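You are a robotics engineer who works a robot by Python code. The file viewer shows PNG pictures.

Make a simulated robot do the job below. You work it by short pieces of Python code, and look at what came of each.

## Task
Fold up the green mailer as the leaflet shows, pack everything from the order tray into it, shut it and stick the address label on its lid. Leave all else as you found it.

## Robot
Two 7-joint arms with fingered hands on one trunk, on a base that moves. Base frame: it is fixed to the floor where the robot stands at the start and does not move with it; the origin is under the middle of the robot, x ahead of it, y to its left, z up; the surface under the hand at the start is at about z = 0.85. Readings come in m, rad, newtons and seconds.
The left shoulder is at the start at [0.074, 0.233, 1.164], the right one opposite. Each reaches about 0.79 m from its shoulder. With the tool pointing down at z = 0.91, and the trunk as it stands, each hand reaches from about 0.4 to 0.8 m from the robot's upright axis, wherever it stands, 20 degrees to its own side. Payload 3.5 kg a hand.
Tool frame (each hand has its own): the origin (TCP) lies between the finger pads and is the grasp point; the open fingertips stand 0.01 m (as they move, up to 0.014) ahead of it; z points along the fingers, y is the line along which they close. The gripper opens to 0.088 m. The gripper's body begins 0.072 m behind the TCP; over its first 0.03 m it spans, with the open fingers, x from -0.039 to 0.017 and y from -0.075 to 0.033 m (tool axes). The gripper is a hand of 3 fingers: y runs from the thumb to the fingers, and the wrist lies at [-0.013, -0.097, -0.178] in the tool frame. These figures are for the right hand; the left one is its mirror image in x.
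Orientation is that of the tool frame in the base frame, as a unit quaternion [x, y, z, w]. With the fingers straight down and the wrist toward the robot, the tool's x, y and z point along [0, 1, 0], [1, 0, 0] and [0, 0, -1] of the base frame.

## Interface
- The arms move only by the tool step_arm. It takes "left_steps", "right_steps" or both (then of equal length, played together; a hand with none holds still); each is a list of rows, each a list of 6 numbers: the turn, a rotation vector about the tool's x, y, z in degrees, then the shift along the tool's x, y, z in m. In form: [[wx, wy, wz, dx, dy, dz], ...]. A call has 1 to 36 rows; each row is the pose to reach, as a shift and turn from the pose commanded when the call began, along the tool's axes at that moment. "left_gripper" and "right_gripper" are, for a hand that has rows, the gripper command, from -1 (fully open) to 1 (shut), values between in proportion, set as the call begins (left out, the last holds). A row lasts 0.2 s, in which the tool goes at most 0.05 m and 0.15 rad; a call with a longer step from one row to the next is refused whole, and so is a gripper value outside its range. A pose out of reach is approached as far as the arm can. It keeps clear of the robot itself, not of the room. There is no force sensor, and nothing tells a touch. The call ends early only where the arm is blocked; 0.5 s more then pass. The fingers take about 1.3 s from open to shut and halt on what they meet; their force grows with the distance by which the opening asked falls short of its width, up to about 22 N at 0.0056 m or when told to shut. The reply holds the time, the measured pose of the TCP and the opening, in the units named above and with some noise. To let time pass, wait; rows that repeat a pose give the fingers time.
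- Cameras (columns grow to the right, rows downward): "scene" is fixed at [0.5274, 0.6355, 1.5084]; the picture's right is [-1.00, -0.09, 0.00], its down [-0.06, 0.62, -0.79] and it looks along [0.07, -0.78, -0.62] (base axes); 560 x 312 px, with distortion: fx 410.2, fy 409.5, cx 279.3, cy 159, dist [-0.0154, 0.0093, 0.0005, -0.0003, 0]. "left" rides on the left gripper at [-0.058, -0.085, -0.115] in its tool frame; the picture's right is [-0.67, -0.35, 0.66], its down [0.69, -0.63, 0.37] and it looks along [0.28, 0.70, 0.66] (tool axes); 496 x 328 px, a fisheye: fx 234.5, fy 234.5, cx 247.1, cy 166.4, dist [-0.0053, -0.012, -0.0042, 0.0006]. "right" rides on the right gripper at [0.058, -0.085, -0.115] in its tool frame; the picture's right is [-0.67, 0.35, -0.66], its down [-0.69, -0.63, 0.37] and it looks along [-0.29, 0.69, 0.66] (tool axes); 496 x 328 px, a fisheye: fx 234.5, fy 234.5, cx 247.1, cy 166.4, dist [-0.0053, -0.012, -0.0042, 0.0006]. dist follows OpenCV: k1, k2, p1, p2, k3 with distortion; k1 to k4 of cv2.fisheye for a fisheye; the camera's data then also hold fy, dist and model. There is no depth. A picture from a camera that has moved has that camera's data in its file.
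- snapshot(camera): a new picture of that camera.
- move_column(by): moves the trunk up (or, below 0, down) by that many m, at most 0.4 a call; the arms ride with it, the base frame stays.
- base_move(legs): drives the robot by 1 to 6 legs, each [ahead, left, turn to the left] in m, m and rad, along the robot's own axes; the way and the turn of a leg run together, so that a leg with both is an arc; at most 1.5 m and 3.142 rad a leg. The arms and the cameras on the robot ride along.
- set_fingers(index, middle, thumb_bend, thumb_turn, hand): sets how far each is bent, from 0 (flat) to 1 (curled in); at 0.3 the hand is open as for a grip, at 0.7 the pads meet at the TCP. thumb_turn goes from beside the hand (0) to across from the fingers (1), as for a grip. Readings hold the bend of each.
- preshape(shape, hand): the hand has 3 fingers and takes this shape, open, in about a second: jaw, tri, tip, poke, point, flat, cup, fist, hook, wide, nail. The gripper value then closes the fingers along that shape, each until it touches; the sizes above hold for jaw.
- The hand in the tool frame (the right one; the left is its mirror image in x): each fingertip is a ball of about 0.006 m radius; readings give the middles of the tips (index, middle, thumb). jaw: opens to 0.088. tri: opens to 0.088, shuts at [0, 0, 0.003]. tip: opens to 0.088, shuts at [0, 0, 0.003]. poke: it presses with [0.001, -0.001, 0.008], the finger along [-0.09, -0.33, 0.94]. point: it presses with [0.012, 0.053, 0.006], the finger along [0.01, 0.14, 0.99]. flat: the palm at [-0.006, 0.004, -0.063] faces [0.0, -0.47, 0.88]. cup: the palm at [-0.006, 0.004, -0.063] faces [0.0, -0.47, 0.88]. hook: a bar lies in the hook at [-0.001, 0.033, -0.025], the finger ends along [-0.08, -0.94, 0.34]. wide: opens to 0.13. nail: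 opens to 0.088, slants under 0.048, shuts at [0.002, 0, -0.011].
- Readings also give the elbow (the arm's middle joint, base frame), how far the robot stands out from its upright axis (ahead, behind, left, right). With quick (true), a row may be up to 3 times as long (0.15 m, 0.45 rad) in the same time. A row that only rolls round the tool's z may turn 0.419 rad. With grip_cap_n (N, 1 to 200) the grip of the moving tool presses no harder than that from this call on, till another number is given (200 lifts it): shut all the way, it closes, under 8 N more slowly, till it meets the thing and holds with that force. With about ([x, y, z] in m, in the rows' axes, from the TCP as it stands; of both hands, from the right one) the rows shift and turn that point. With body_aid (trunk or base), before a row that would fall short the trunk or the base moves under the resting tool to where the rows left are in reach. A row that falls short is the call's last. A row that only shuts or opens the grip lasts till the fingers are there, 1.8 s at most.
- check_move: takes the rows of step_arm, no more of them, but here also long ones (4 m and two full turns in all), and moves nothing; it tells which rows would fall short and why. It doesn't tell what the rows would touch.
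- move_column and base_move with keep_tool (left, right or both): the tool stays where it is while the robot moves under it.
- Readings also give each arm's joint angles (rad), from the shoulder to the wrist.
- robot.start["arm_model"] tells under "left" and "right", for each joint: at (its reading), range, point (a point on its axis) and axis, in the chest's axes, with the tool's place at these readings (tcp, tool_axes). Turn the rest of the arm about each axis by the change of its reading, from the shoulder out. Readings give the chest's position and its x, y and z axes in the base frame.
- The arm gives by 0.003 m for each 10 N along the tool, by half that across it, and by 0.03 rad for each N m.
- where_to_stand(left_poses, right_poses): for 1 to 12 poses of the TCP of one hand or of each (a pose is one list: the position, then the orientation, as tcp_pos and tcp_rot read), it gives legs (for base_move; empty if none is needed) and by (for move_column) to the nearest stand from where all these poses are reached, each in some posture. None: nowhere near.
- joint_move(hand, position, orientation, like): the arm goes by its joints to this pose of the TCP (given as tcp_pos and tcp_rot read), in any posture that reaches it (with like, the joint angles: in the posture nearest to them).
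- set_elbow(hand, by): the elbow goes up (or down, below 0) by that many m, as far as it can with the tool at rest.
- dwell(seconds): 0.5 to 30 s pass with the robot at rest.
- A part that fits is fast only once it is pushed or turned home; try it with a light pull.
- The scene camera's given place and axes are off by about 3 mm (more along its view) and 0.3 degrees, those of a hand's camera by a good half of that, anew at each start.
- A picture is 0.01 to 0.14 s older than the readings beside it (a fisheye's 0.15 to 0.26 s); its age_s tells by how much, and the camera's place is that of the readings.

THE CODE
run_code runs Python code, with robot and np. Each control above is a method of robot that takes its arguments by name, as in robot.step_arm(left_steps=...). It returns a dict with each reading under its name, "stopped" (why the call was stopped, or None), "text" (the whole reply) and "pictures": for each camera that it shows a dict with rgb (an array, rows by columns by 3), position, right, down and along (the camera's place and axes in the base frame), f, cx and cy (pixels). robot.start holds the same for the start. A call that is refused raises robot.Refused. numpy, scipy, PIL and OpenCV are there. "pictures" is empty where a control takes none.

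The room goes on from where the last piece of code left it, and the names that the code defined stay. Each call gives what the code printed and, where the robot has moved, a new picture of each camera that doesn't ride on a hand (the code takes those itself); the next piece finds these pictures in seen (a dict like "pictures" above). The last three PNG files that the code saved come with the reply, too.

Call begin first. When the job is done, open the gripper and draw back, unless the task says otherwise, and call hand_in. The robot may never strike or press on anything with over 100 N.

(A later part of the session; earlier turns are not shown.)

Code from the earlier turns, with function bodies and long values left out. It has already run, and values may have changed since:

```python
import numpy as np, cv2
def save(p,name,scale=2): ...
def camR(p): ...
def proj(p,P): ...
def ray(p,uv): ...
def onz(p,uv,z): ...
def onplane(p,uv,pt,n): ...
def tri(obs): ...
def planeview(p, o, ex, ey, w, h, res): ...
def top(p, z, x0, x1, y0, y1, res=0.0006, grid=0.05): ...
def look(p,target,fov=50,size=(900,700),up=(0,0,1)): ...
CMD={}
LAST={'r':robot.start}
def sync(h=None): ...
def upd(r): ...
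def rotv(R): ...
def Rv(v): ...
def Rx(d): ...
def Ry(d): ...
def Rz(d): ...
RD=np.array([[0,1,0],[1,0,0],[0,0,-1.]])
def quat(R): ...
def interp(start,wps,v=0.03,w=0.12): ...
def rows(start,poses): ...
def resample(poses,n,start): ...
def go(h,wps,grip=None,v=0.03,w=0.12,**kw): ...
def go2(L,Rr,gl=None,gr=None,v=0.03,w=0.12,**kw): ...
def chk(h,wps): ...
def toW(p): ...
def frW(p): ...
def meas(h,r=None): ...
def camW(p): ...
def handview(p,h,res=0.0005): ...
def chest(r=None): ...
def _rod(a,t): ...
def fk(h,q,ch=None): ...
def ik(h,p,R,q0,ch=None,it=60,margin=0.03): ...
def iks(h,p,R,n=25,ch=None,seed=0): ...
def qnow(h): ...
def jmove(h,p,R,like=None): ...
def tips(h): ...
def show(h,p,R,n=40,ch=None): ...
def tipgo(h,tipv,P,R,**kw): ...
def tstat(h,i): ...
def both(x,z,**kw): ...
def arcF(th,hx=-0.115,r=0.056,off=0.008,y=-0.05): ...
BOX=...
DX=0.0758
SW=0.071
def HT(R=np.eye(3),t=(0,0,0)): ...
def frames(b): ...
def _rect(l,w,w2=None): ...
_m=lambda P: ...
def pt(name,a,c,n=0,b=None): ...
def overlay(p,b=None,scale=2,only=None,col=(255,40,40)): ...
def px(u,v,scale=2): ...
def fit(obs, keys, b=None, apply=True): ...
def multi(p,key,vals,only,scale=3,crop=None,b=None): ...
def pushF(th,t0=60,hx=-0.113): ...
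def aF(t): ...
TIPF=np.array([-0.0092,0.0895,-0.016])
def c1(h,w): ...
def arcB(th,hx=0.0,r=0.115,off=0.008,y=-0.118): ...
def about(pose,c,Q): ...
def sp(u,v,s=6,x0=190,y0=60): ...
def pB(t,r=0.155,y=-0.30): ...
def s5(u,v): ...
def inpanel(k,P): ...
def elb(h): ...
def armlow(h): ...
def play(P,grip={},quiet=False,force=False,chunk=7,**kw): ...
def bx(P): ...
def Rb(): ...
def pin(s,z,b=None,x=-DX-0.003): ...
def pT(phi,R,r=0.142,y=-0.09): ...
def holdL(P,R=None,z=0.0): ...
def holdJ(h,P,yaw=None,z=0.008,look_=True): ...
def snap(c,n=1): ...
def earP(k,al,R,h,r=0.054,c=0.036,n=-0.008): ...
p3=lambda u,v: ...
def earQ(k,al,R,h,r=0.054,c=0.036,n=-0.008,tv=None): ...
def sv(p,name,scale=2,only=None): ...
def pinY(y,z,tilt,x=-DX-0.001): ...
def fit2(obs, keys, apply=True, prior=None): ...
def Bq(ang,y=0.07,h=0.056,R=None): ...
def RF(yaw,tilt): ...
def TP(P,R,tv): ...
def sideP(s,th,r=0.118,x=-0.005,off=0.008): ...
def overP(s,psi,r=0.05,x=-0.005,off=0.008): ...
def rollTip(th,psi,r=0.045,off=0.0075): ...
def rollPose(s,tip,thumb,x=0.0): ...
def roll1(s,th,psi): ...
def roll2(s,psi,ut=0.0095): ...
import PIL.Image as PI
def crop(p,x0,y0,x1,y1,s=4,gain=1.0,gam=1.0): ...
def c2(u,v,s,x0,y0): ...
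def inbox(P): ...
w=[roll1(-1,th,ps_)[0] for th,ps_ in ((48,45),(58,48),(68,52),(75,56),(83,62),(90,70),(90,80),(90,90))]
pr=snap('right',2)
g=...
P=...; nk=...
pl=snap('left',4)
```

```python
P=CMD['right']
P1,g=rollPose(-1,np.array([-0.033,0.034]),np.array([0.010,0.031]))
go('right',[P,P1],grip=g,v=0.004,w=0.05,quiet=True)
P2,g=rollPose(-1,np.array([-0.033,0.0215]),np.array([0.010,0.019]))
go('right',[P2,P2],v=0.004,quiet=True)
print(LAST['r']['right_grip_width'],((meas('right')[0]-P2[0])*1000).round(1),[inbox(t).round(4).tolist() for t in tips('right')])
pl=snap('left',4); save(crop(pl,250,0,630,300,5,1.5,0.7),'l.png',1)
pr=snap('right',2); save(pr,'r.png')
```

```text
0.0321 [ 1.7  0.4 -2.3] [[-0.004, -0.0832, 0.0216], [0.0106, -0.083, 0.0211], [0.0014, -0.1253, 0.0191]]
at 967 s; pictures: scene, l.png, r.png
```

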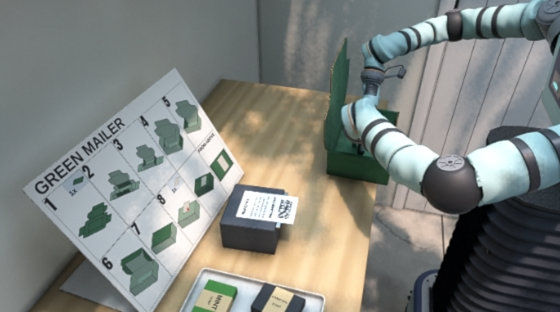

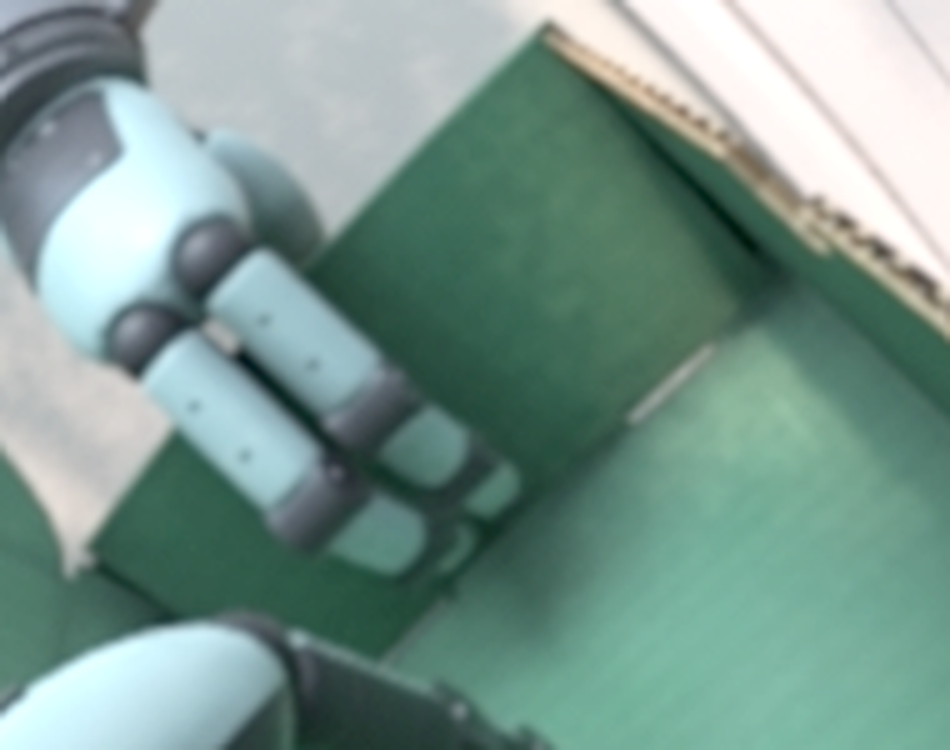

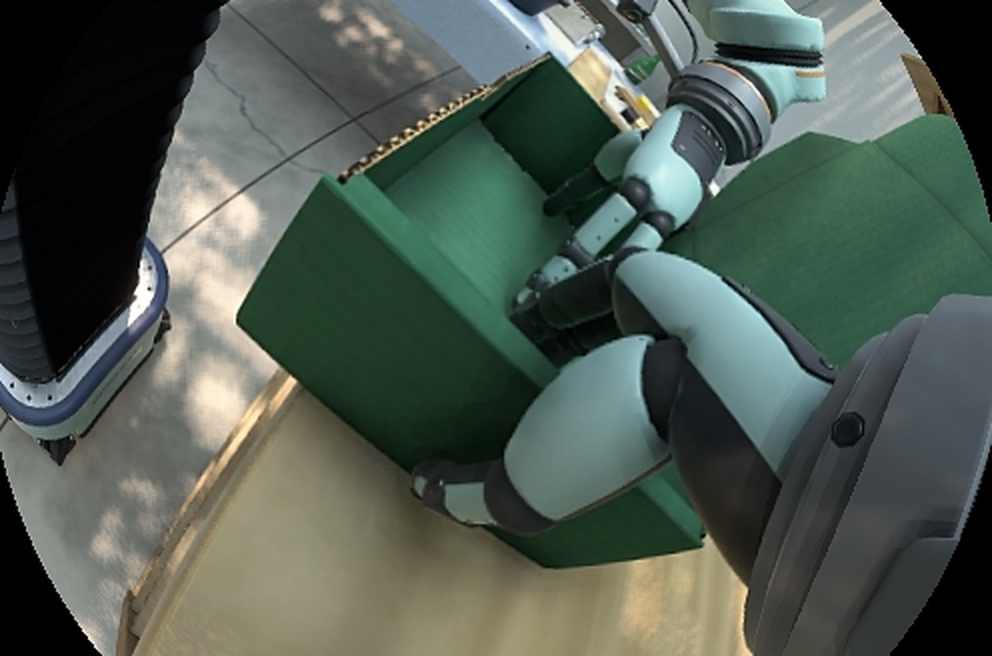

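```python
for u,zf in ((-0.026,0.022),(-0.019,0.0235),(-0.011,0.024)):
    P,g=rollPose(-1,np.array([u,zf]),np.array([0.008,0.019]))
    go('right',[P,P],grip=g,grip_cap_n=22,v=0.004,quiet=True)
    print(round(g,2),LAST['r']['right_grip_width'],((meas('right')[0]-P[0])*1000).round(1),[inbox(t).round(4).tolist() for t in tips('right')])
go('right',[P,P],grip=1,quiet=True); print(LAST['r']['right_grip_width'])
pl=snap('left',4); save(crop(pl,250,0,630,300,5,1.5,0.7),'l.png',1)
```

```text
0.5 0.0239 [ 1.9 -0.6 -4.4] [[-0.0025, -0.0946, 0.02], [0.0114, -0.092, 0.0202], [0.0005, -0.1234, 0.0183]]
0.65 0.0169 [ 3.4 -1.9 -2.6] [[-0.0012, -0.101, 0.0223], [0.0129, -0.0985, 0.0233], [0.0029, -0.1256, 0.0199]]
0.83 0.0117 [ 1.4 -0.9 -2.1] [[0.0006, -0.1087, 0.0242], [0.0119, -0.1071, 0.0243], [0.0018, -0.1238, 0.0223]]
0.0066
at 978 s; pictures: scene, l.png
```

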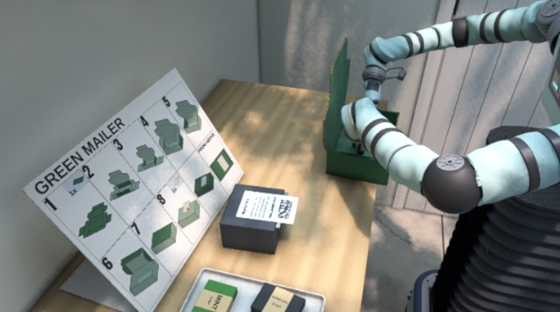

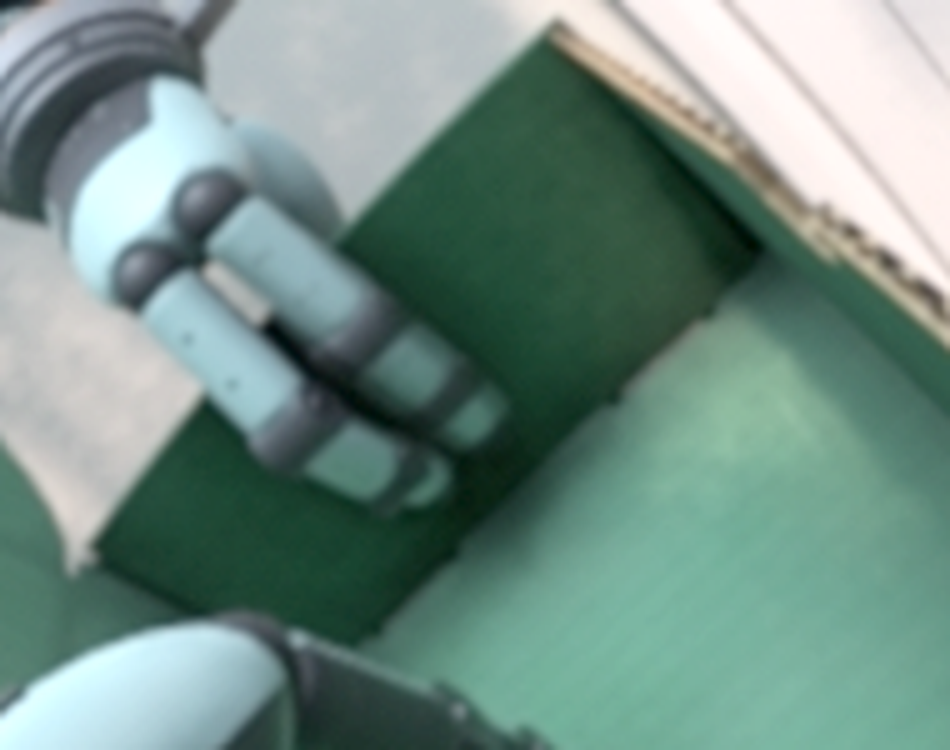

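```python
for k in range(3):
    P=CMD['right']; c=tips('right')[2]
    P1=about(P,c,Rb()@Rx(-5)@Rb().T)
    go('right',[P1],v=0.004,w=0.03,quiet=True)
    print(LAST['r']['right_grip_width'],((meas('right')[0]-P1[0])*1000).round(1),[inbox(t).round(4).tolist() for t in tips('right')])
P=CMD['right']; go('right',[P,P],grip=0.1,quiet=True); upd(robot.dwell(seconds=1))
go('right',[(P[0]+[0,0,0.09],P[1])],v=0.015,quiet=True)
BOX['PR']=90;BOX['IR']=90;BOX['FR']=90;BOX['BR']=90
pl=snap('left',4); save(crop(pl,250,0,630,300,5,1.5,0.7),'l.png',1)
pr=snap('right',2); sv(pr,'r.png')
```

```text
0.0076 [ 1.1  0.9 -1.7] [[-0.0017, -0.1067, 0.0226], [0.0107, -0.1055, 0.0223], [0.0016, -0.1224, 0.0211]]
0.0075 [ 1.1 -1.3 -0.5] [[-0.0015, -0.1087, 0.0225], [0.011, -0.1069, 0.0235], [0.0017, -0.1244, 0.0224]]
0.0077 [ 1.4 -0.9  0.4] [[-0.0016, -0.1072, 0.0221], [0.0102, -0.1066, 0.0222], [0.0019, -0.1237, 0.0223]]
at 995 s; pictures: scene, l.png, r.png
```

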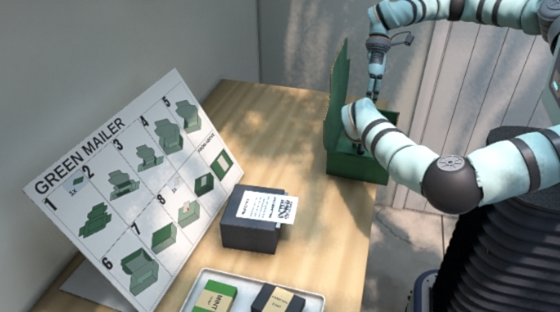

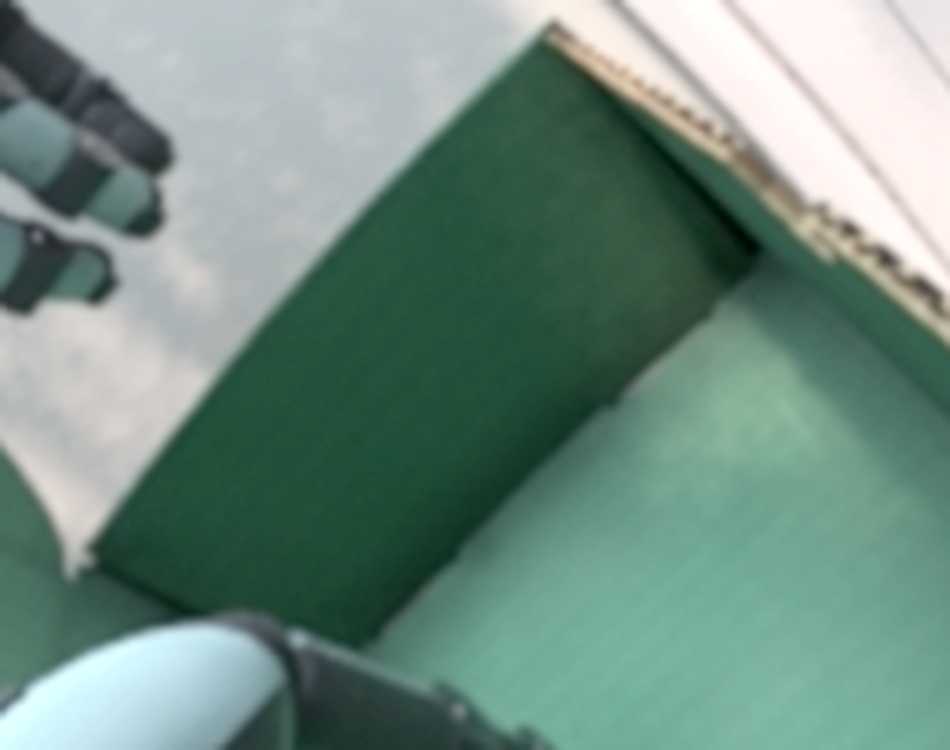

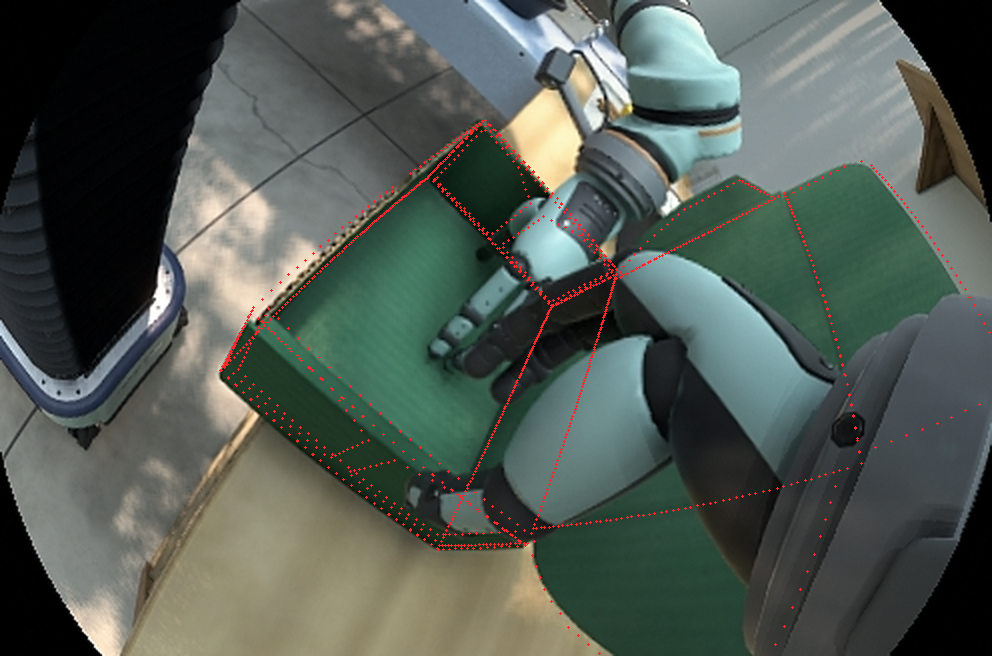

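```python
sync(); P=CMD['left']
def sidepin(s,z,b=None):
    b=b or BOX; T=frames(b)['0']; return ((T@np.array([0.0,0.1135*s,z,1]))[:3],Rz(b['yaw'])@Rz(-90*s)@RD)
go('left',[(P[0]+[0,0,0.02],P[1]),(P[0]+[0,0,0.09],P[1])],quiet=True)
go2([sidepin(1,0.10)],[sidepin(-1,0.10)],gl=0.1,gr=0.1,quiet=True)
go2([sidepin(1,0.05)],[sidepin(-1,0.05)],v=0.012,quiet=True)
go2([sidepin(1,0.05)]*2,[sidepin(-1,0.05)]*2,gl=1,gr=1,grip_cap_n=8)
b2=dict(BOX); b2.update(x=-0.055,y=0.025,yaw=0)
go2([sidepin(1,0.0505,b2)],[sidepin(-1,0.0505,b2)],v=0.008)
BOX.update(x=-0.055,y=0.025,yaw=0)
go2([sidepin(1,0.0505)]*2,[sidepin(-1,0.0505)]*2,gl=0.65,gr=0.65,quiet=True)
go2([sidepin(1,0.0505)]*2,[sidepin(-1,0.0505)]*2,gl=0.1,gr=0.1,quiet=True)
go2([sidepin(1,0.11)],[sidepin(-1,0.11)],v=0.015,quiet=True)
go2([(np.array([-0.11,0.24,0.17]),Rz(-65)@RD)],[(np.array([-0.11,-0.17,0.15]),Rz(65)@RD)],gl=-1,gr=-1)
pr=snap('right',2); sv(pr,'r.png')
pl=snap('left',2); sv(pl,'l.png')
```

```text
left at [-0.095  0.139  0.051] err [ 0.4  2.1 -0.5] deg [ 0.6  0.  -0.2] w 0.009 elb [-0.27  0.44  0.26] q [ 1.2  0.9 -1.1  1.6  2.2 -1.2 -0.5]
right at [-0.107 -0.088  0.049] err [ 2.   1.1 -1.8] deg [-0.2 -0.  -0. ] w 0.0073 elb [-0.31 -0.39  0.25] q [ 1.1  1.  -1.   1.7  2.1 -1.2 -0.4]
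left at [-0.054  0.14   0.049] err [ 0.6  1.7 -2.4] deg [ 0.8  0.4 -0.1] w 0.0084 elb [-0.26  0.42  0.26] q [ 1.2  0.8 -1.1  1.4  2.2 -1.2 -0.6]
right at [-0.052 -0.088  0.051] err [ 3.2  0.6 -0.4] deg [-0.1  0.1  0.1] w 0.0067 elb [-0.28 -0.35  0.25] q [ 1.1  0.8 -1.   1.4  2.2 -1.4 -0.6]
left at [-0.113  0.24   0.171] err [-2.9  0.1  1.2] deg [ 0.5  0.2 -0. ] w 0.0832 elb [-0.35  0.53  0.36] q [ 1.3  1.4 -1.1  1.9  2.1 -1.1 -0. ]
right at [-0.11  -0.167  0.15 ] err [0.1 3.  0.3] deg [-0.4 -0.2  0.2] w 0.079 elb [-0.36 -0.45  0.32] q [ 1.1  1.3 -0.9  1.9  2.1 -1.2 -0.1]
at 1016 s; pictures: scene, r.png, l.png
```

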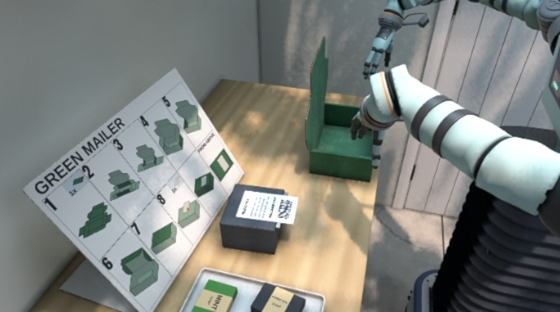

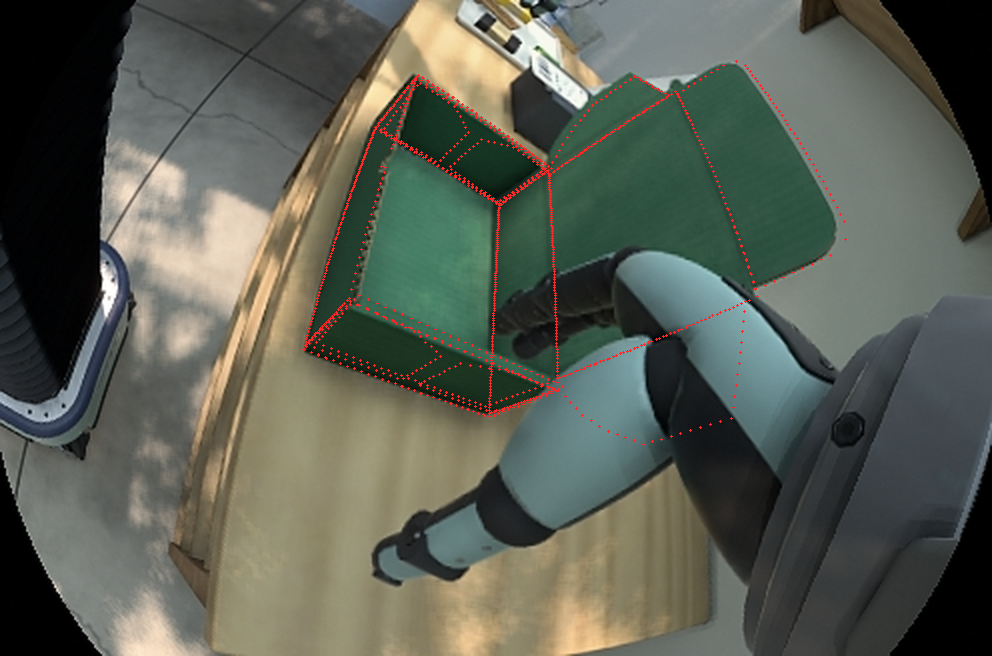

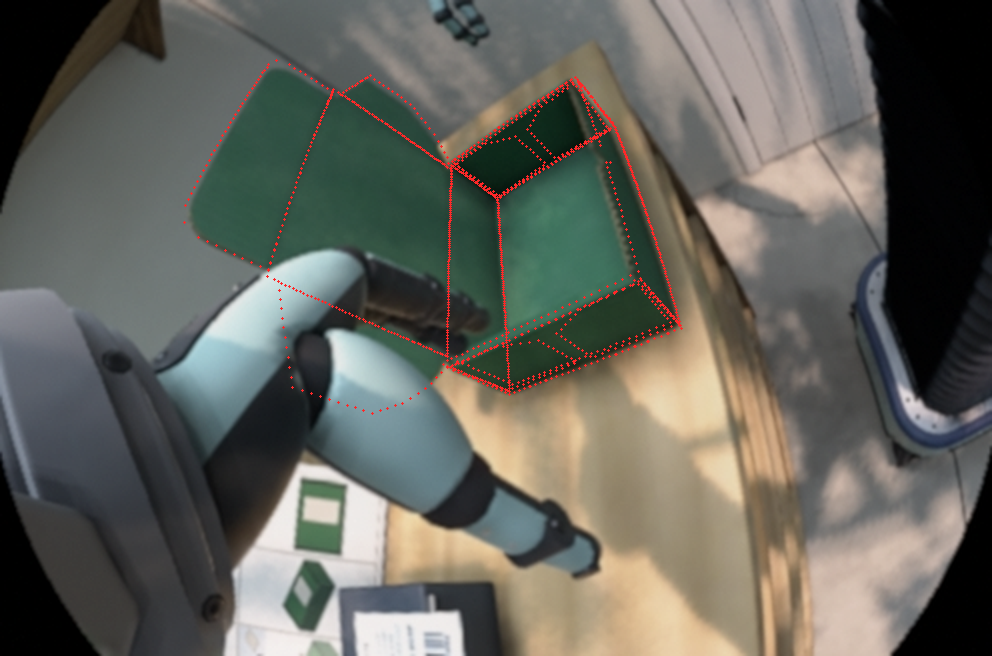

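```python
go('right',[(np.array([-0.15,-0.24,0.17]),Rz(70)@RD)],quiet=True)
r=upd(robot.base_move(legs=[[0.0,0.20,0]])); print(r['stopped'], r['text'].split('time:')[0]); sync()
print(chest()[0],meas('left')[0],meas('right')[0])
def campose(h,C,look,up):
    # tool pose that puts the camera at C looking along look, picture's down opposite to up
    sx=-1 if h=='left' else 1
    cp=np.array([0.058*sx,-0.085,-0.115]); al=np.array([-0.285*sx,0.695,0.66]); dn=np.array([-0.69*sx,-0.63,0.37])
    al/=np.linalg.norm(al); dn-=al*(dn@al); dn/=np.linalg.norm(dn)
    A=np.c_[np.cross(dn,al),dn,al]
    l=np.array(look,float); l/=np.linalg.norm(l); d=-np.array(up,float); d-=l*(d@l); d/=np.linalg.norm(d)
    R=np.c_[np.cross(d,l),d,l]@A.T
    return (np.asarray(C)-R@cp,R)
w=[(np.array([-0.06,0.60,0.16]),Rz(-25)@Ry(15)@RD)]
print(c1('left',w))
go('left',w)
pl=snap('left',3); save(pl,'l.png')
save(top(pl,0.03,-0.16,0.20,0.40,0.90),'t.png',1)
```

```text
None 
[-0.575  0.242  0.323] [-0.11   0.437  0.17 ] [-0.147 -0.039  0.168]
every row is in reach
left at [-0.061  0.598  0.16 ] err [-0.8 -1.7  0.2] deg [-0.3 -0.1  0.1] w 0.0832 elb [-0.37  0.74  0.37] q [ 1.3  1.5 -1.2  1.6  2.1 -1.3  0.4]
at 1028 s; pictures: scene, l.png, t.png
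```

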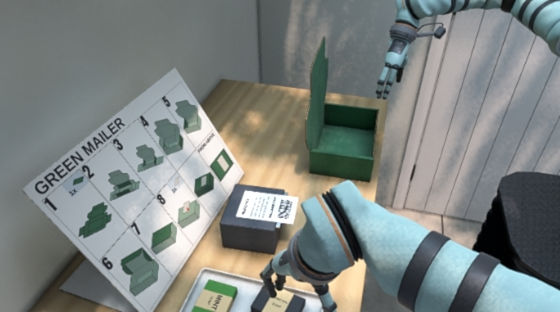

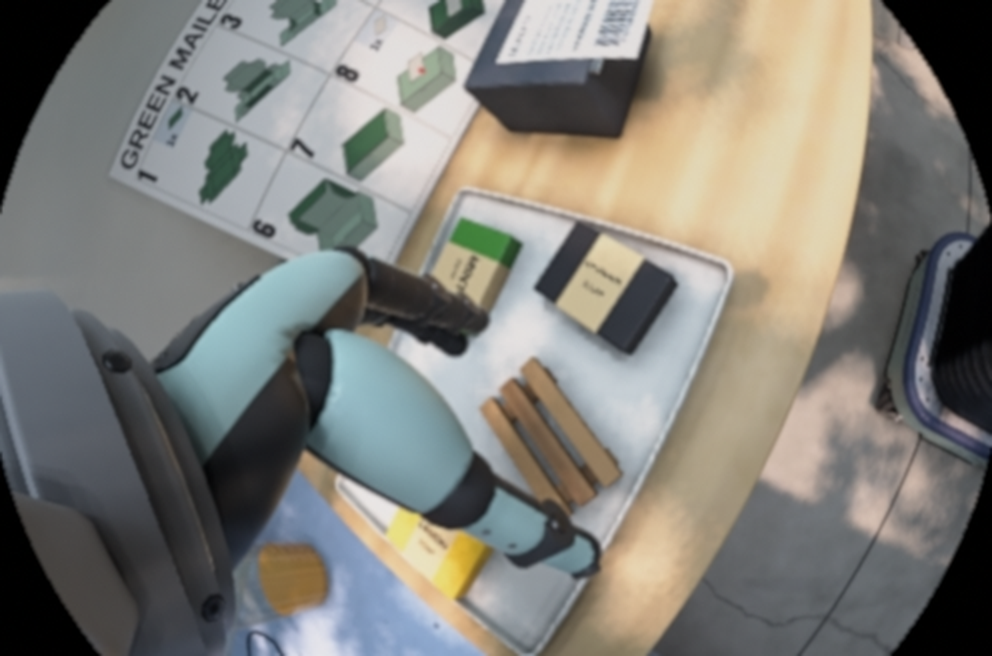

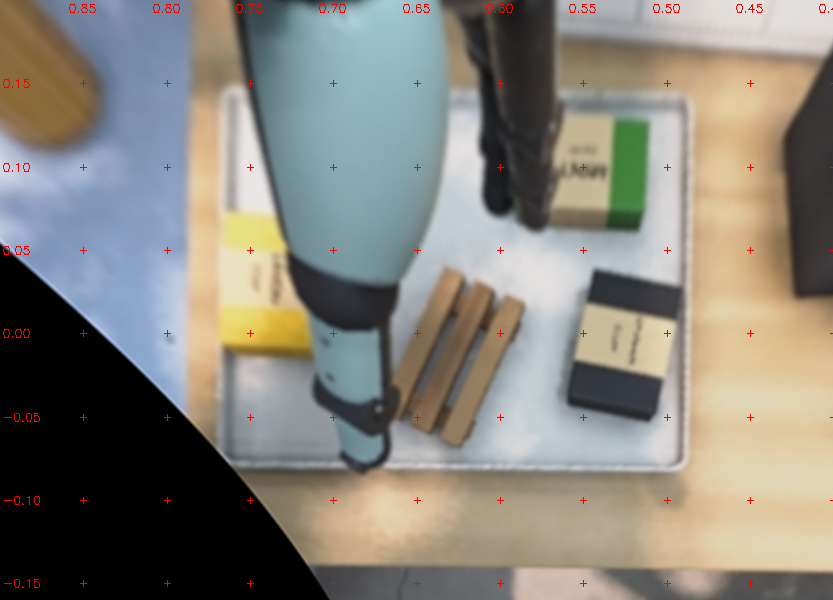

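```python
pA=pl
w=[(np.array([-0.02,0.75,0.15]),Rz(-25)@Ry(15)@RD)]
print(c1('left',w)); go('left',w,quiet=True); upd(robot.dwell(seconds=0.5))
pB=snap('left',3); save(pB,'b.png',2)
w=[(np.array([-0.10,0.70,0.12]),Rz(-10)@Ry(5)@RD)]
print(c1('left',w)); go('left',w,quiet=True); upd(robot.dwell(seconds=0.5))
pC=snap('left',3); save(pC,'c.png',2)
```

```text
every row is in reach
every row is in reach
at 1041 s; pictures: scene, b.png, c.png
```

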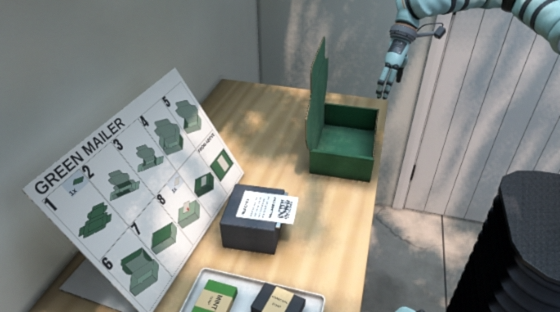

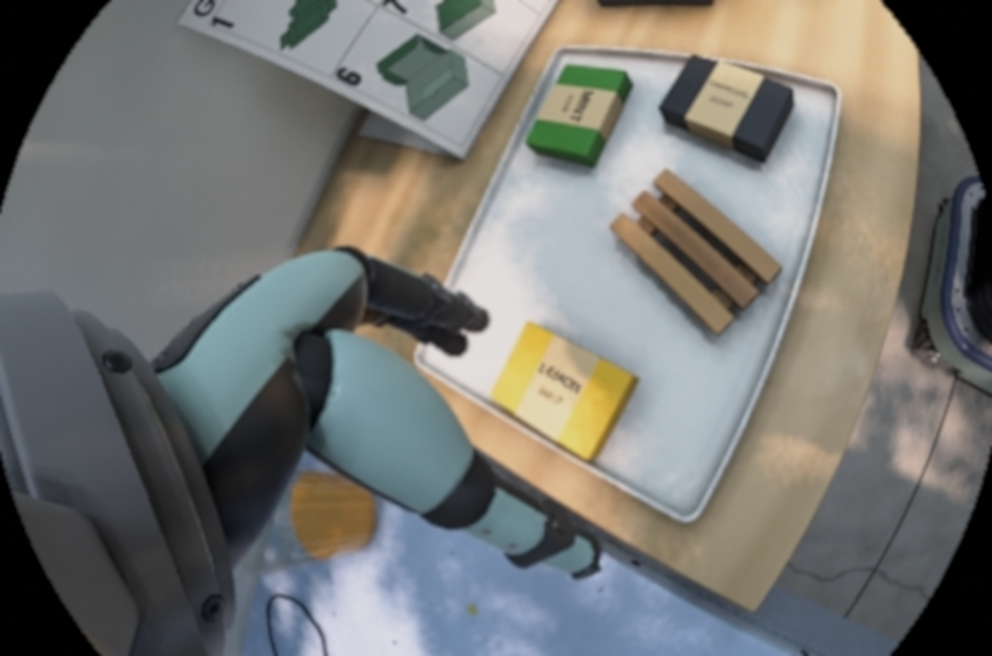

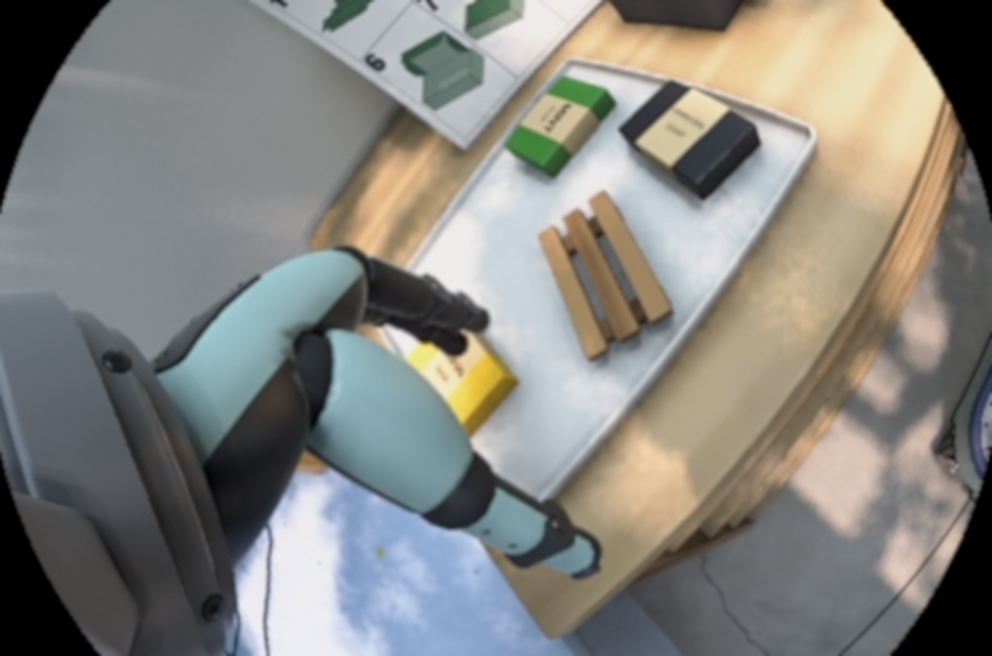

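```python
def T3(*o):
    r=tri([(p,px(u,v)) for p,u,v in o]); return r
print('dish',T3((pA,533,358),(pB,667,169),(pC,604,190)))
print('dish',T3((pA,481,406),(pB,611,225),(pC,539,236)))
print('dish',T3((pA,607,486),(pB,769,284),(pC,651,321)))
print('black',T3((pA,580,223),(pB,694,56),(pC,673,81)))
print('black',T3((pA,536,286),(pB,660,107),(pC,620,130)))
print('mint',T3((pA,463,219),(pB,566,65),(pC,563,77)))
print('lemon',T3((pA,456,598),(pB,588,461)))
print('tray',T3((pA,462,189),(pB,558,47),(pC,570,61)))
a=top(pB,0.025,-0.12,0.18,0.46,0.82); b=top(pC,0.025,-0.12,0.18,0.46,0.82)
save(np.hstack([a,b]),'t.png',1)
```

```text
dish (array([0.026, 0.588, 0.014]), [0.0007, 0.0006, 0.0006])
dish (array([0.05 , 0.636, 0.013]), [0.0011, 0.001, 0.0017])
dish (array([-0.059,  0.64 ,  0.012]), [0.0011, 0.0012, 0.0011])
black (array([0.032, 0.489, 0.017]), [0.0005, 0.0005, 0.0008])
black (array([0.045, 0.541, 0.017]), [0.0009, 0.001, 0.0016])
mint (array([0.136, 0.51 , 0.018]), [0.0008, 0.0006, 0.001])
lemon (array([0.   , 0.778, 0.012]), [0.0006, 0.0006])
tray (array([0.162, 0.481, 0.007]), [0.0002, 0.0019, 0.0021])
at 1041 s; pictures: t.png
```

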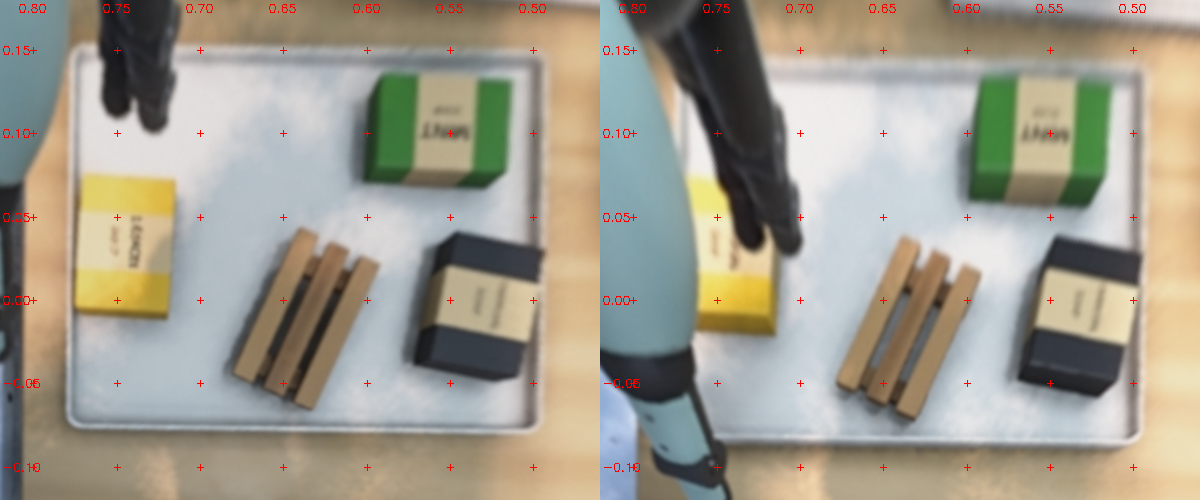

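```python
print('table corner',T3((pB,753,610),(pC,551,637)))
print('leaflet foot',T3((pB,462,157),(pC,464,148),(pA,396,268)))
print(pA['position'],pB['position'],pC['position'])
ps=snap('scene',3)
save(np.hstack([crop(pB,500,30,820,200,4),crop(pC,480,50,800,220,4)]),'a.png',1)
save(np.hstack([crop(pB,460,150,800,480,3),crop(pC,380,150,720,480,3)]),'b.png',1)
save(crop(ps,360,520,680,624,6),'s.png',1)
```

```text
table corner (array([-0.137,  0.817, -0.005]), [0.0002, 0.0002])
leaflet foot (array([ 0.265,  0.583, -0.037]), [0.0035, 0.0172, 0.0172])
[-0.132  0.567  0.293] [-0.089  0.716  0.282] [-0.183  0.655  0.239]
at 1044 s; pictures: a.png, b.png, s.png
```

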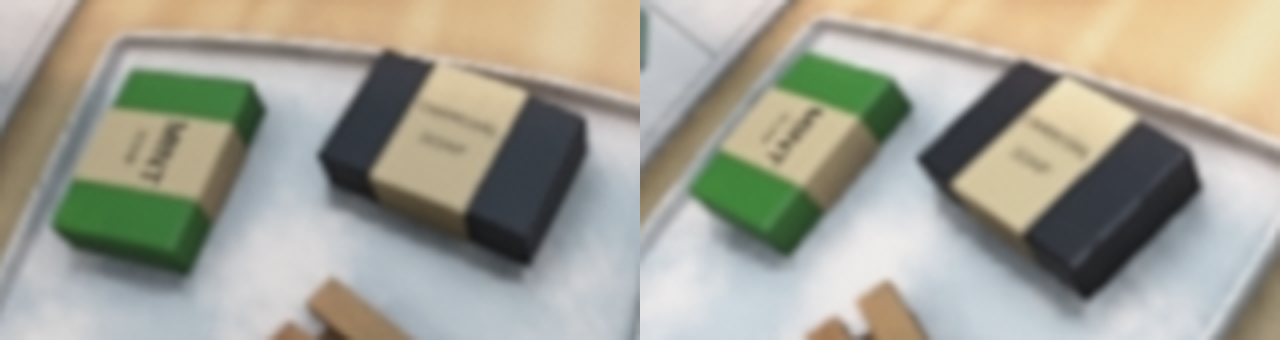

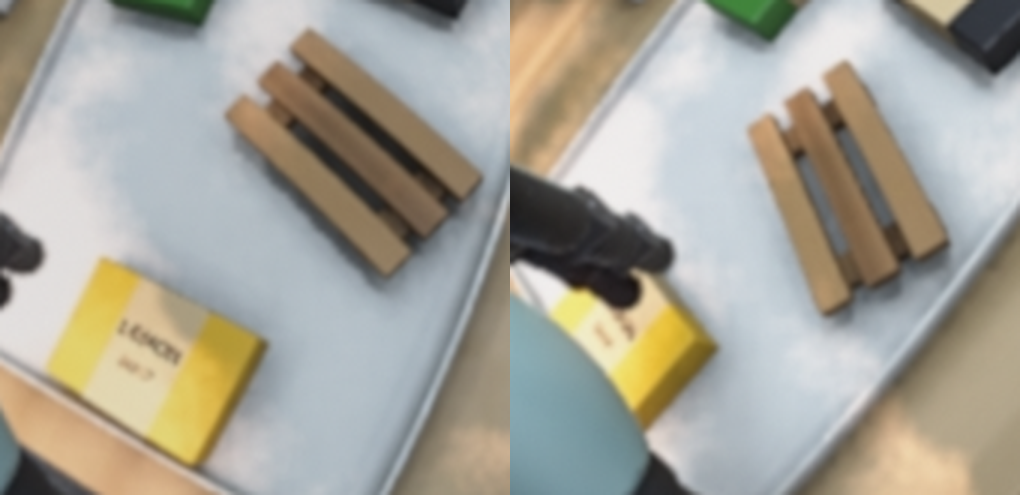

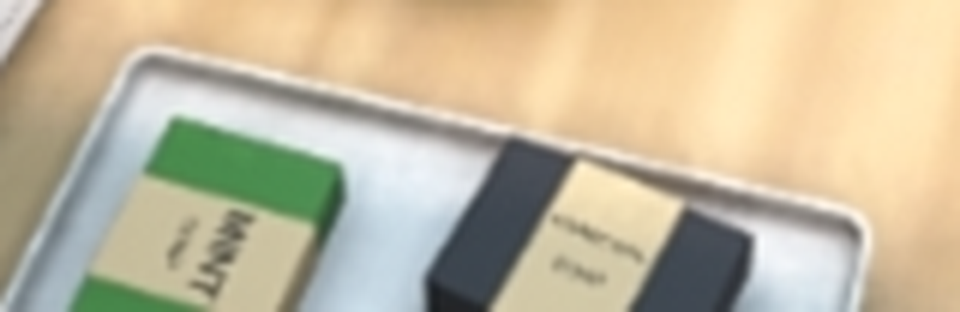

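```python
def rect(pts):
    pts=np.array(pts); c=pts.mean(0); 
    e1=(pts[1]-pts[0]+pts[2]-pts[3])/2; e2=(pts[3]-pts[0]+pts[2]-pts[1])/2
    return c.round(4),round(np.linalg.norm(e1[:2]),4),round(np.linalg.norm(e2[:2]),4),round(np.degrees(np.arctan2(e1[1],e1[0])),1),round(np.degrees(np.arctan2(e2[1],e2[0])),1)
def O(p,uvs,s,x0,y0,z,du=0): return [np.ravel(onz(p,c2(u-du,v,s,x0,y0),z)) for u,v in uvs]
z=0.018
print('mint B',rect(O(pB,[(131,71),(53,226),(178,253),(252,80)],4,500,30,z)))
print('mint C',rect(O(pC,[(808,53),(690,191),(778,236),(893,79)],4,480,50,z,640)))
print('black B',rect(O(pB,[(388,51),(586,117),(528,237),(319,155)],4,500,30,z)))
print('black C',rect(O(pC,[(1026,61),(1190,148),(1078,270),(919,158)],4,480,50,z,640)))
print('lemon B',rect(O(pB,[(104,257),(264,340),(190,465),(46,372)],3,460,150,z)))
print('dish B',rect(O(pB,[(309,28),(483,178),(387,275),(225,115)],3,460,150,0.013)))
print('dish C',rect(O(pC,[(846,60),(946,238),(824,309),(748,128)],3,380,150,0.013,510)))
print('scene',[np.ravel(onz(ps,c2(u,v,6,360,520),0.022)).round(3) for u,v in [(175,117),(342,165),(512,137),(752,237),(428,278)]])
```

```text
mint B (array([0.11 , 0.55 , 0.018]), np.float64(0.0801), np.float64(0.057), np.float64(88.6), np.float64(177.7))
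mint C (array([0.11 , 0.551, 0.018]), np.float64(0.0793), np.float64(0.0588), np.float64(89.3), np.float64(177.1))
black B (array([-0.001,  0.523,  0.018]), np.float64(0.0796), np.float64(0.0551), np.float64(168.7), np.float64(78.0))
black C (array([-0.001,  0.524,  0.018]), np.float64(0.0793), np.float64(0.0552), np.float64(168.6), np.float64(78.7))
lemon B (array([0.036, 0.746, 0.018]), np.float64(0.0813), np.float64(0.0577), np.float64(176.7), np.float64(85.0))
dish B (array([-0.008,  0.633,  0.013]), np.float64(0.1006), np.float64(0.0546), np.float64(155.2), np.float64(64.9))
dish C (array([-0.007,  0.633,  0.013]), np.float64(0.0998), np.float64(0.0543), np.float64(155.8), np.float64(64.6))
scene [array([0.124, 0.514, 0.022]), array([0.069, 0.517, 0.022]), array([0.023, 0.495, 0.022]), array([-0.055,  0.51 ,  0.022]), array([0.033, 0.547, 0.022])]
at 1044 s; pictures: none, as the robot has not moved
```

```python
def cub(p,c,yaw,L,Wd,z0,z1,img=None,scale=2,col=(255,0,0)):
    a=np.array(PI.fromarray(p['rgb']).resize((p['rgb'].shape[1]*scale,p['rgb'].shape[0]*scale),PI.LANCZOS)) if img is None else img
    Rr=Rz(yaw); cs=[(-1,-1),(1,-1),(1,1),(-1,1)]
    V=lambda s,z:np.r_[c[:2],0]+Rr@np.array([s[0]*L/2,s[1]*Wd/2,z])
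    E=[(V(cs[i],z),V(cs[(i+1)%4],z)) for i in range(4) for z in (z0,z1)]+[(V(s,z0),V(s,z1)) for s in cs]
    for A_,B_ in E:
        for u,v in np.asarray(proj(p,np.linspace(A_,B_,14))):
            u=int(round((u+0.5)*scale-0.5)); v=int(round((v+0.5)*scale-0.5))
            if 1<=u<a.shape[1]-1 and 1<=v<a.shape[0]-1: a[v-1:v+1,u-1:u+1]=col
    return a
IT={'mint':[np.array([0.110,0.550]),88.5,0.080,0.057],'black':[np.array([-0.001,0.5235]),168.6,0.0795,0.055],'lemon':[np.array([0.036,0.746]),176,0.081,0.057],'dish':[np.array([-0.0075,0.633]),155.3,0.10,0.0545]}
R=Rz(-2)@RD
w=[(np.array([0.104,0.55,0.075]),R),(np.array([0.104,0.55,0.018]),R)]
print(c1('left',w))
go('left',w[:1],grip=-0.65); upd(robot.dwell(seconds=0.5))
pl=snap('left',3)
c,yw,L,Wd=IT['mint']; save(cub(pl,c,yw,L,Wd,0.0,0.018),'l.png',1)
ps=snap('scene',2); save(crop(ps,300,380,700,624,4),'s.png',1)
print(tips('left'))
```

```text
every row is in reach
left at [0.106 0.544 0.074] err [ 1.6 -5.6 -1. ] deg [ 0.2 -0.1 -0.1] w 0.0746 elb [-0.27  0.64  0.3 ] q [ 1.3  0.9 -1.2  1.   1.5 -0.9  0.7]
[[0.145 0.539 0.068]
 [0.148 0.553 0.07 ]
 [0.062 0.546 0.071]]
at 1055 s; pictures: scene, l.png, s.png
```

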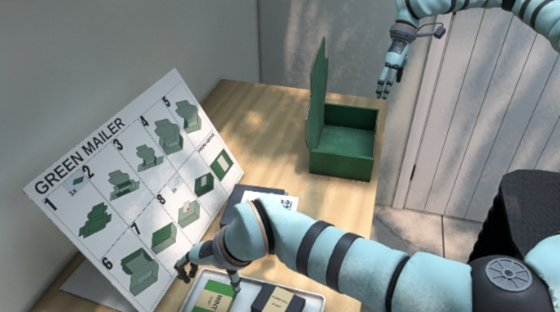

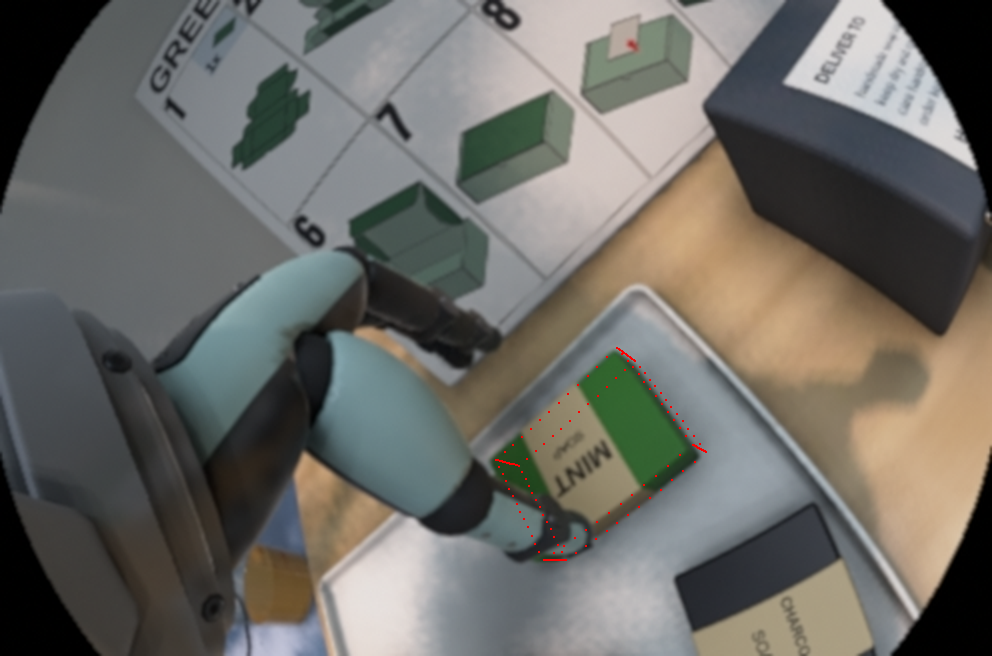

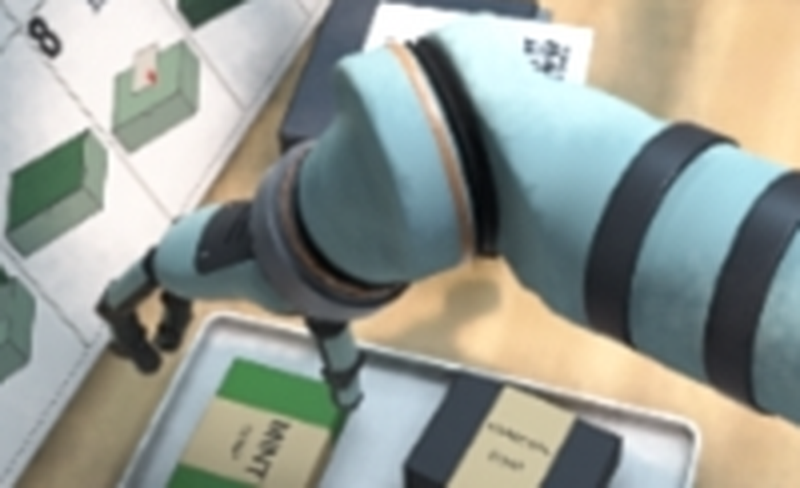

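```python
t=tips('left')
for nm,uv,z in [('middle',(148,360),t[1][2]),('thumb',(350,398),t[2][2]),('mint back far',(236,360),0.022),('rim',(180,385),0.012)]:
    print(nm,np.ravel(onz(ps,c2(*uv,4,300,380),z)).round(4))
print(t)
print([np.ravel(onz(pl,px(*uv),0.02)).round(4) for uv in [(619,350),(693,445),(495,460)]],[np.ravel(onz(pl,px(*uv),0.011)).round(4) for uv in [(560,357),(490,425)]])
```

```text
middle [0.142 0.555 0.07 ]
thumb [0.053 0.551 0.071]
mint back far [0.124 0.515 0.022]
rim [0.147 0.528 0.012]
[[0.145 0.539 0.068]
 [0.148 0.553 0.07 ]
 [0.062 0.546 0.071]]
[array([0.135, 0.509, 0.02 ]), array([0.08, 0.51, 0.02]), array([0.139, 0.589, 0.02 ])] [array([0.163, 0.535, 0.011]), array([0.164, 0.587, 0.011])]
at 1055 s; pictures: none, as the robot has not moved
```

```python
go('left',[(np.array([0.1025,0.549,0.04]),R)],v=0.015,quiet=True); upd(robot.dwell(seconds=0.5))
go('left',[(np.array([0.1025,0.549,0.0175]),R)],v=0.008)
P=CMD['left']; go('left',[P,P],grip=0.2,grip_cap_n=12); upd(robot.dwell(seconds=0.5))
print(tips('left'))
zg=meas('left')[0][2]
go('left',[(P[0]+[0,0,0.03],R),(P[0]+[-0.05,0,0.09],R)],v=0.015)
pl=snap('left',2); save(pl,'l.png')
```

```text
left at [0.104 0.547 0.017] err [ 1.3 -1.8 -0.3] deg [ 0.2 -0.1 -0.1] w 0.0746 elb [-0.27  0.63  0.27] q [ 1.2  0.8 -1.2  0.9  1.4 -0.8  0.7]
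left at [0.104 0.547 0.017] err [ 1.2 -2.  -0.2] deg [ 0.2 -0.1 -0.1] w 0.052 elb [-0.27  0.63  0.27] q [ 1.2  0.9 -1.2  0.9  1.4 -0.8  0.7]
[[0.136 0.541 0.014]
 [0.137 0.555 0.014]
 [0.072 0.548 0.016]]
left at [0.054 0.548 0.108] err [ 1.6 -1.2  0.9] deg [ 0.2 -0.2 -0.1] w 0.0521 elb [-0.3   0.69  0.33] q [ 1.3  1.2 -1.2  1.4  1.5 -1.   1. ]
at 1069 s; pictures: scene, l.png
```

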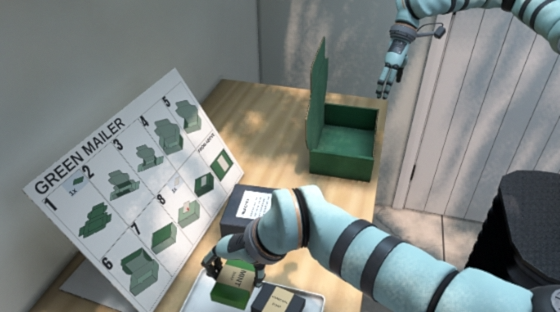

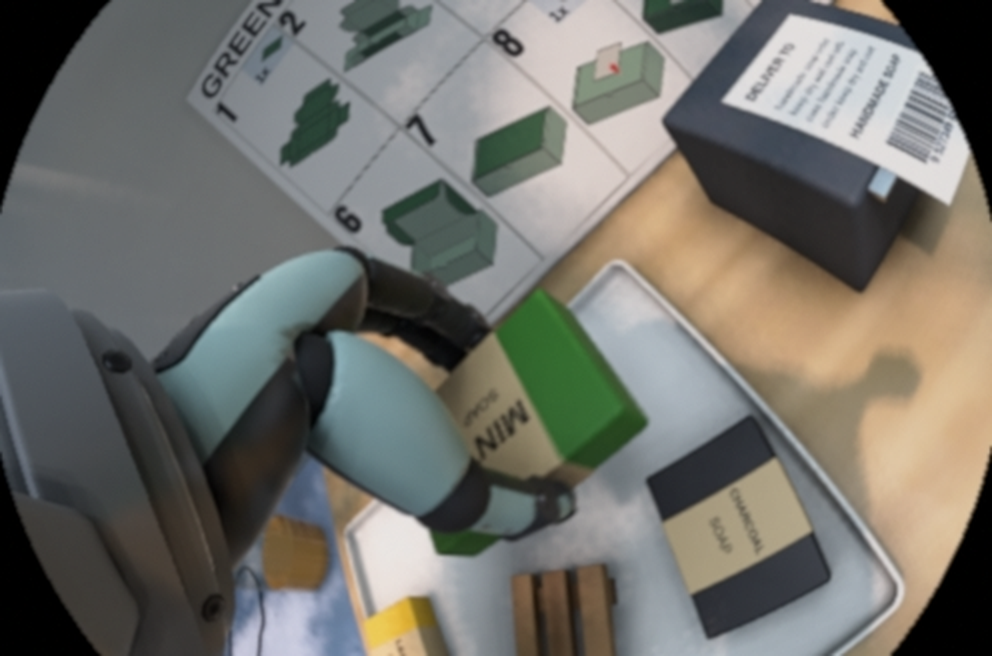

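```python
go('left',[(np.array([-0.08,0.45,0.135]),Rz(-60)@RD)],quiet=True)
r=upd(robot.base_move(legs=[[0.02,-0.19,0]])); print(r['stopped'], r['text'].split('time:')[0]); sync()
print(chest()[0],meas('left')[0],meas('right')[0])
go('right',[(np.array([-0.11,-0.17,0.15]),Rz(65)@RD)],quiet=True); upd(robot.dwell(seconds=0.5))
pr=snap('right',2); sv(pr,'r.png')
```

```text
None 
[-0.561  0.043  0.328] [-0.06   0.252  0.135] [-0.129 -0.239  0.168]
at 1081 s; pictures: scene, r.png
```

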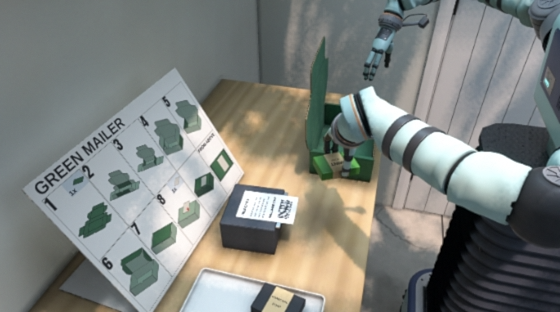

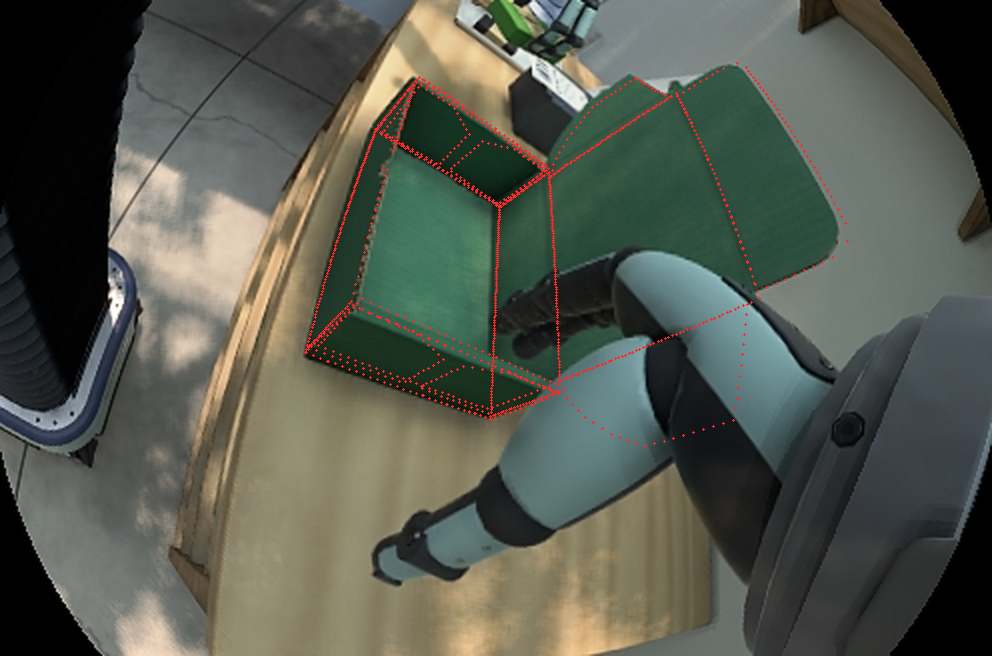

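```python
def bW(x,y,z): return np.r_[bx([x,y,0])[:2],z]
R=Rb()@Rz(-90)@RD
w=[(bW(-0.01,0.10,0.135),R),(bW(0.002,0.0,0.12),R),(bW(0.002,0.0,0.04),R)]
print(c1('left',w))
go('left',w,v=0.025,quiet=True); upd(robot.dwell(seconds=0.5))
go('left',[(bW(0.002,0.0,0.0165),R)],v=0.006)
pr=snap('right',2); save(pr,'r0.png')
P=CMD['left']; go('left',[P,P],grip=-0.55,quiet=True)
go('left',[(bW(0.002,0.0,0.12),R),(bW(-0.03,0.20,0.14),Rz(-60)@RD)],v=0.03,quiet=True)
pr=snap('right',2); save(cub(pr,bW(0.002,0,0),0,0.08,0.055,0.002,0.022),'r.png',1)
```

```text
every row is in reach
left at [-0.052  0.027  0.017] err [0.5 1.7 0.5] deg [-0.   0.2 -0.1] w 0.0513 elb [-0.22  0.35  0.24] q [ 1.3  0.5 -1.2  1.3  2.  -1.1 -0.4]
at 1101 s; pictures: scene, r0.png, r.png
```

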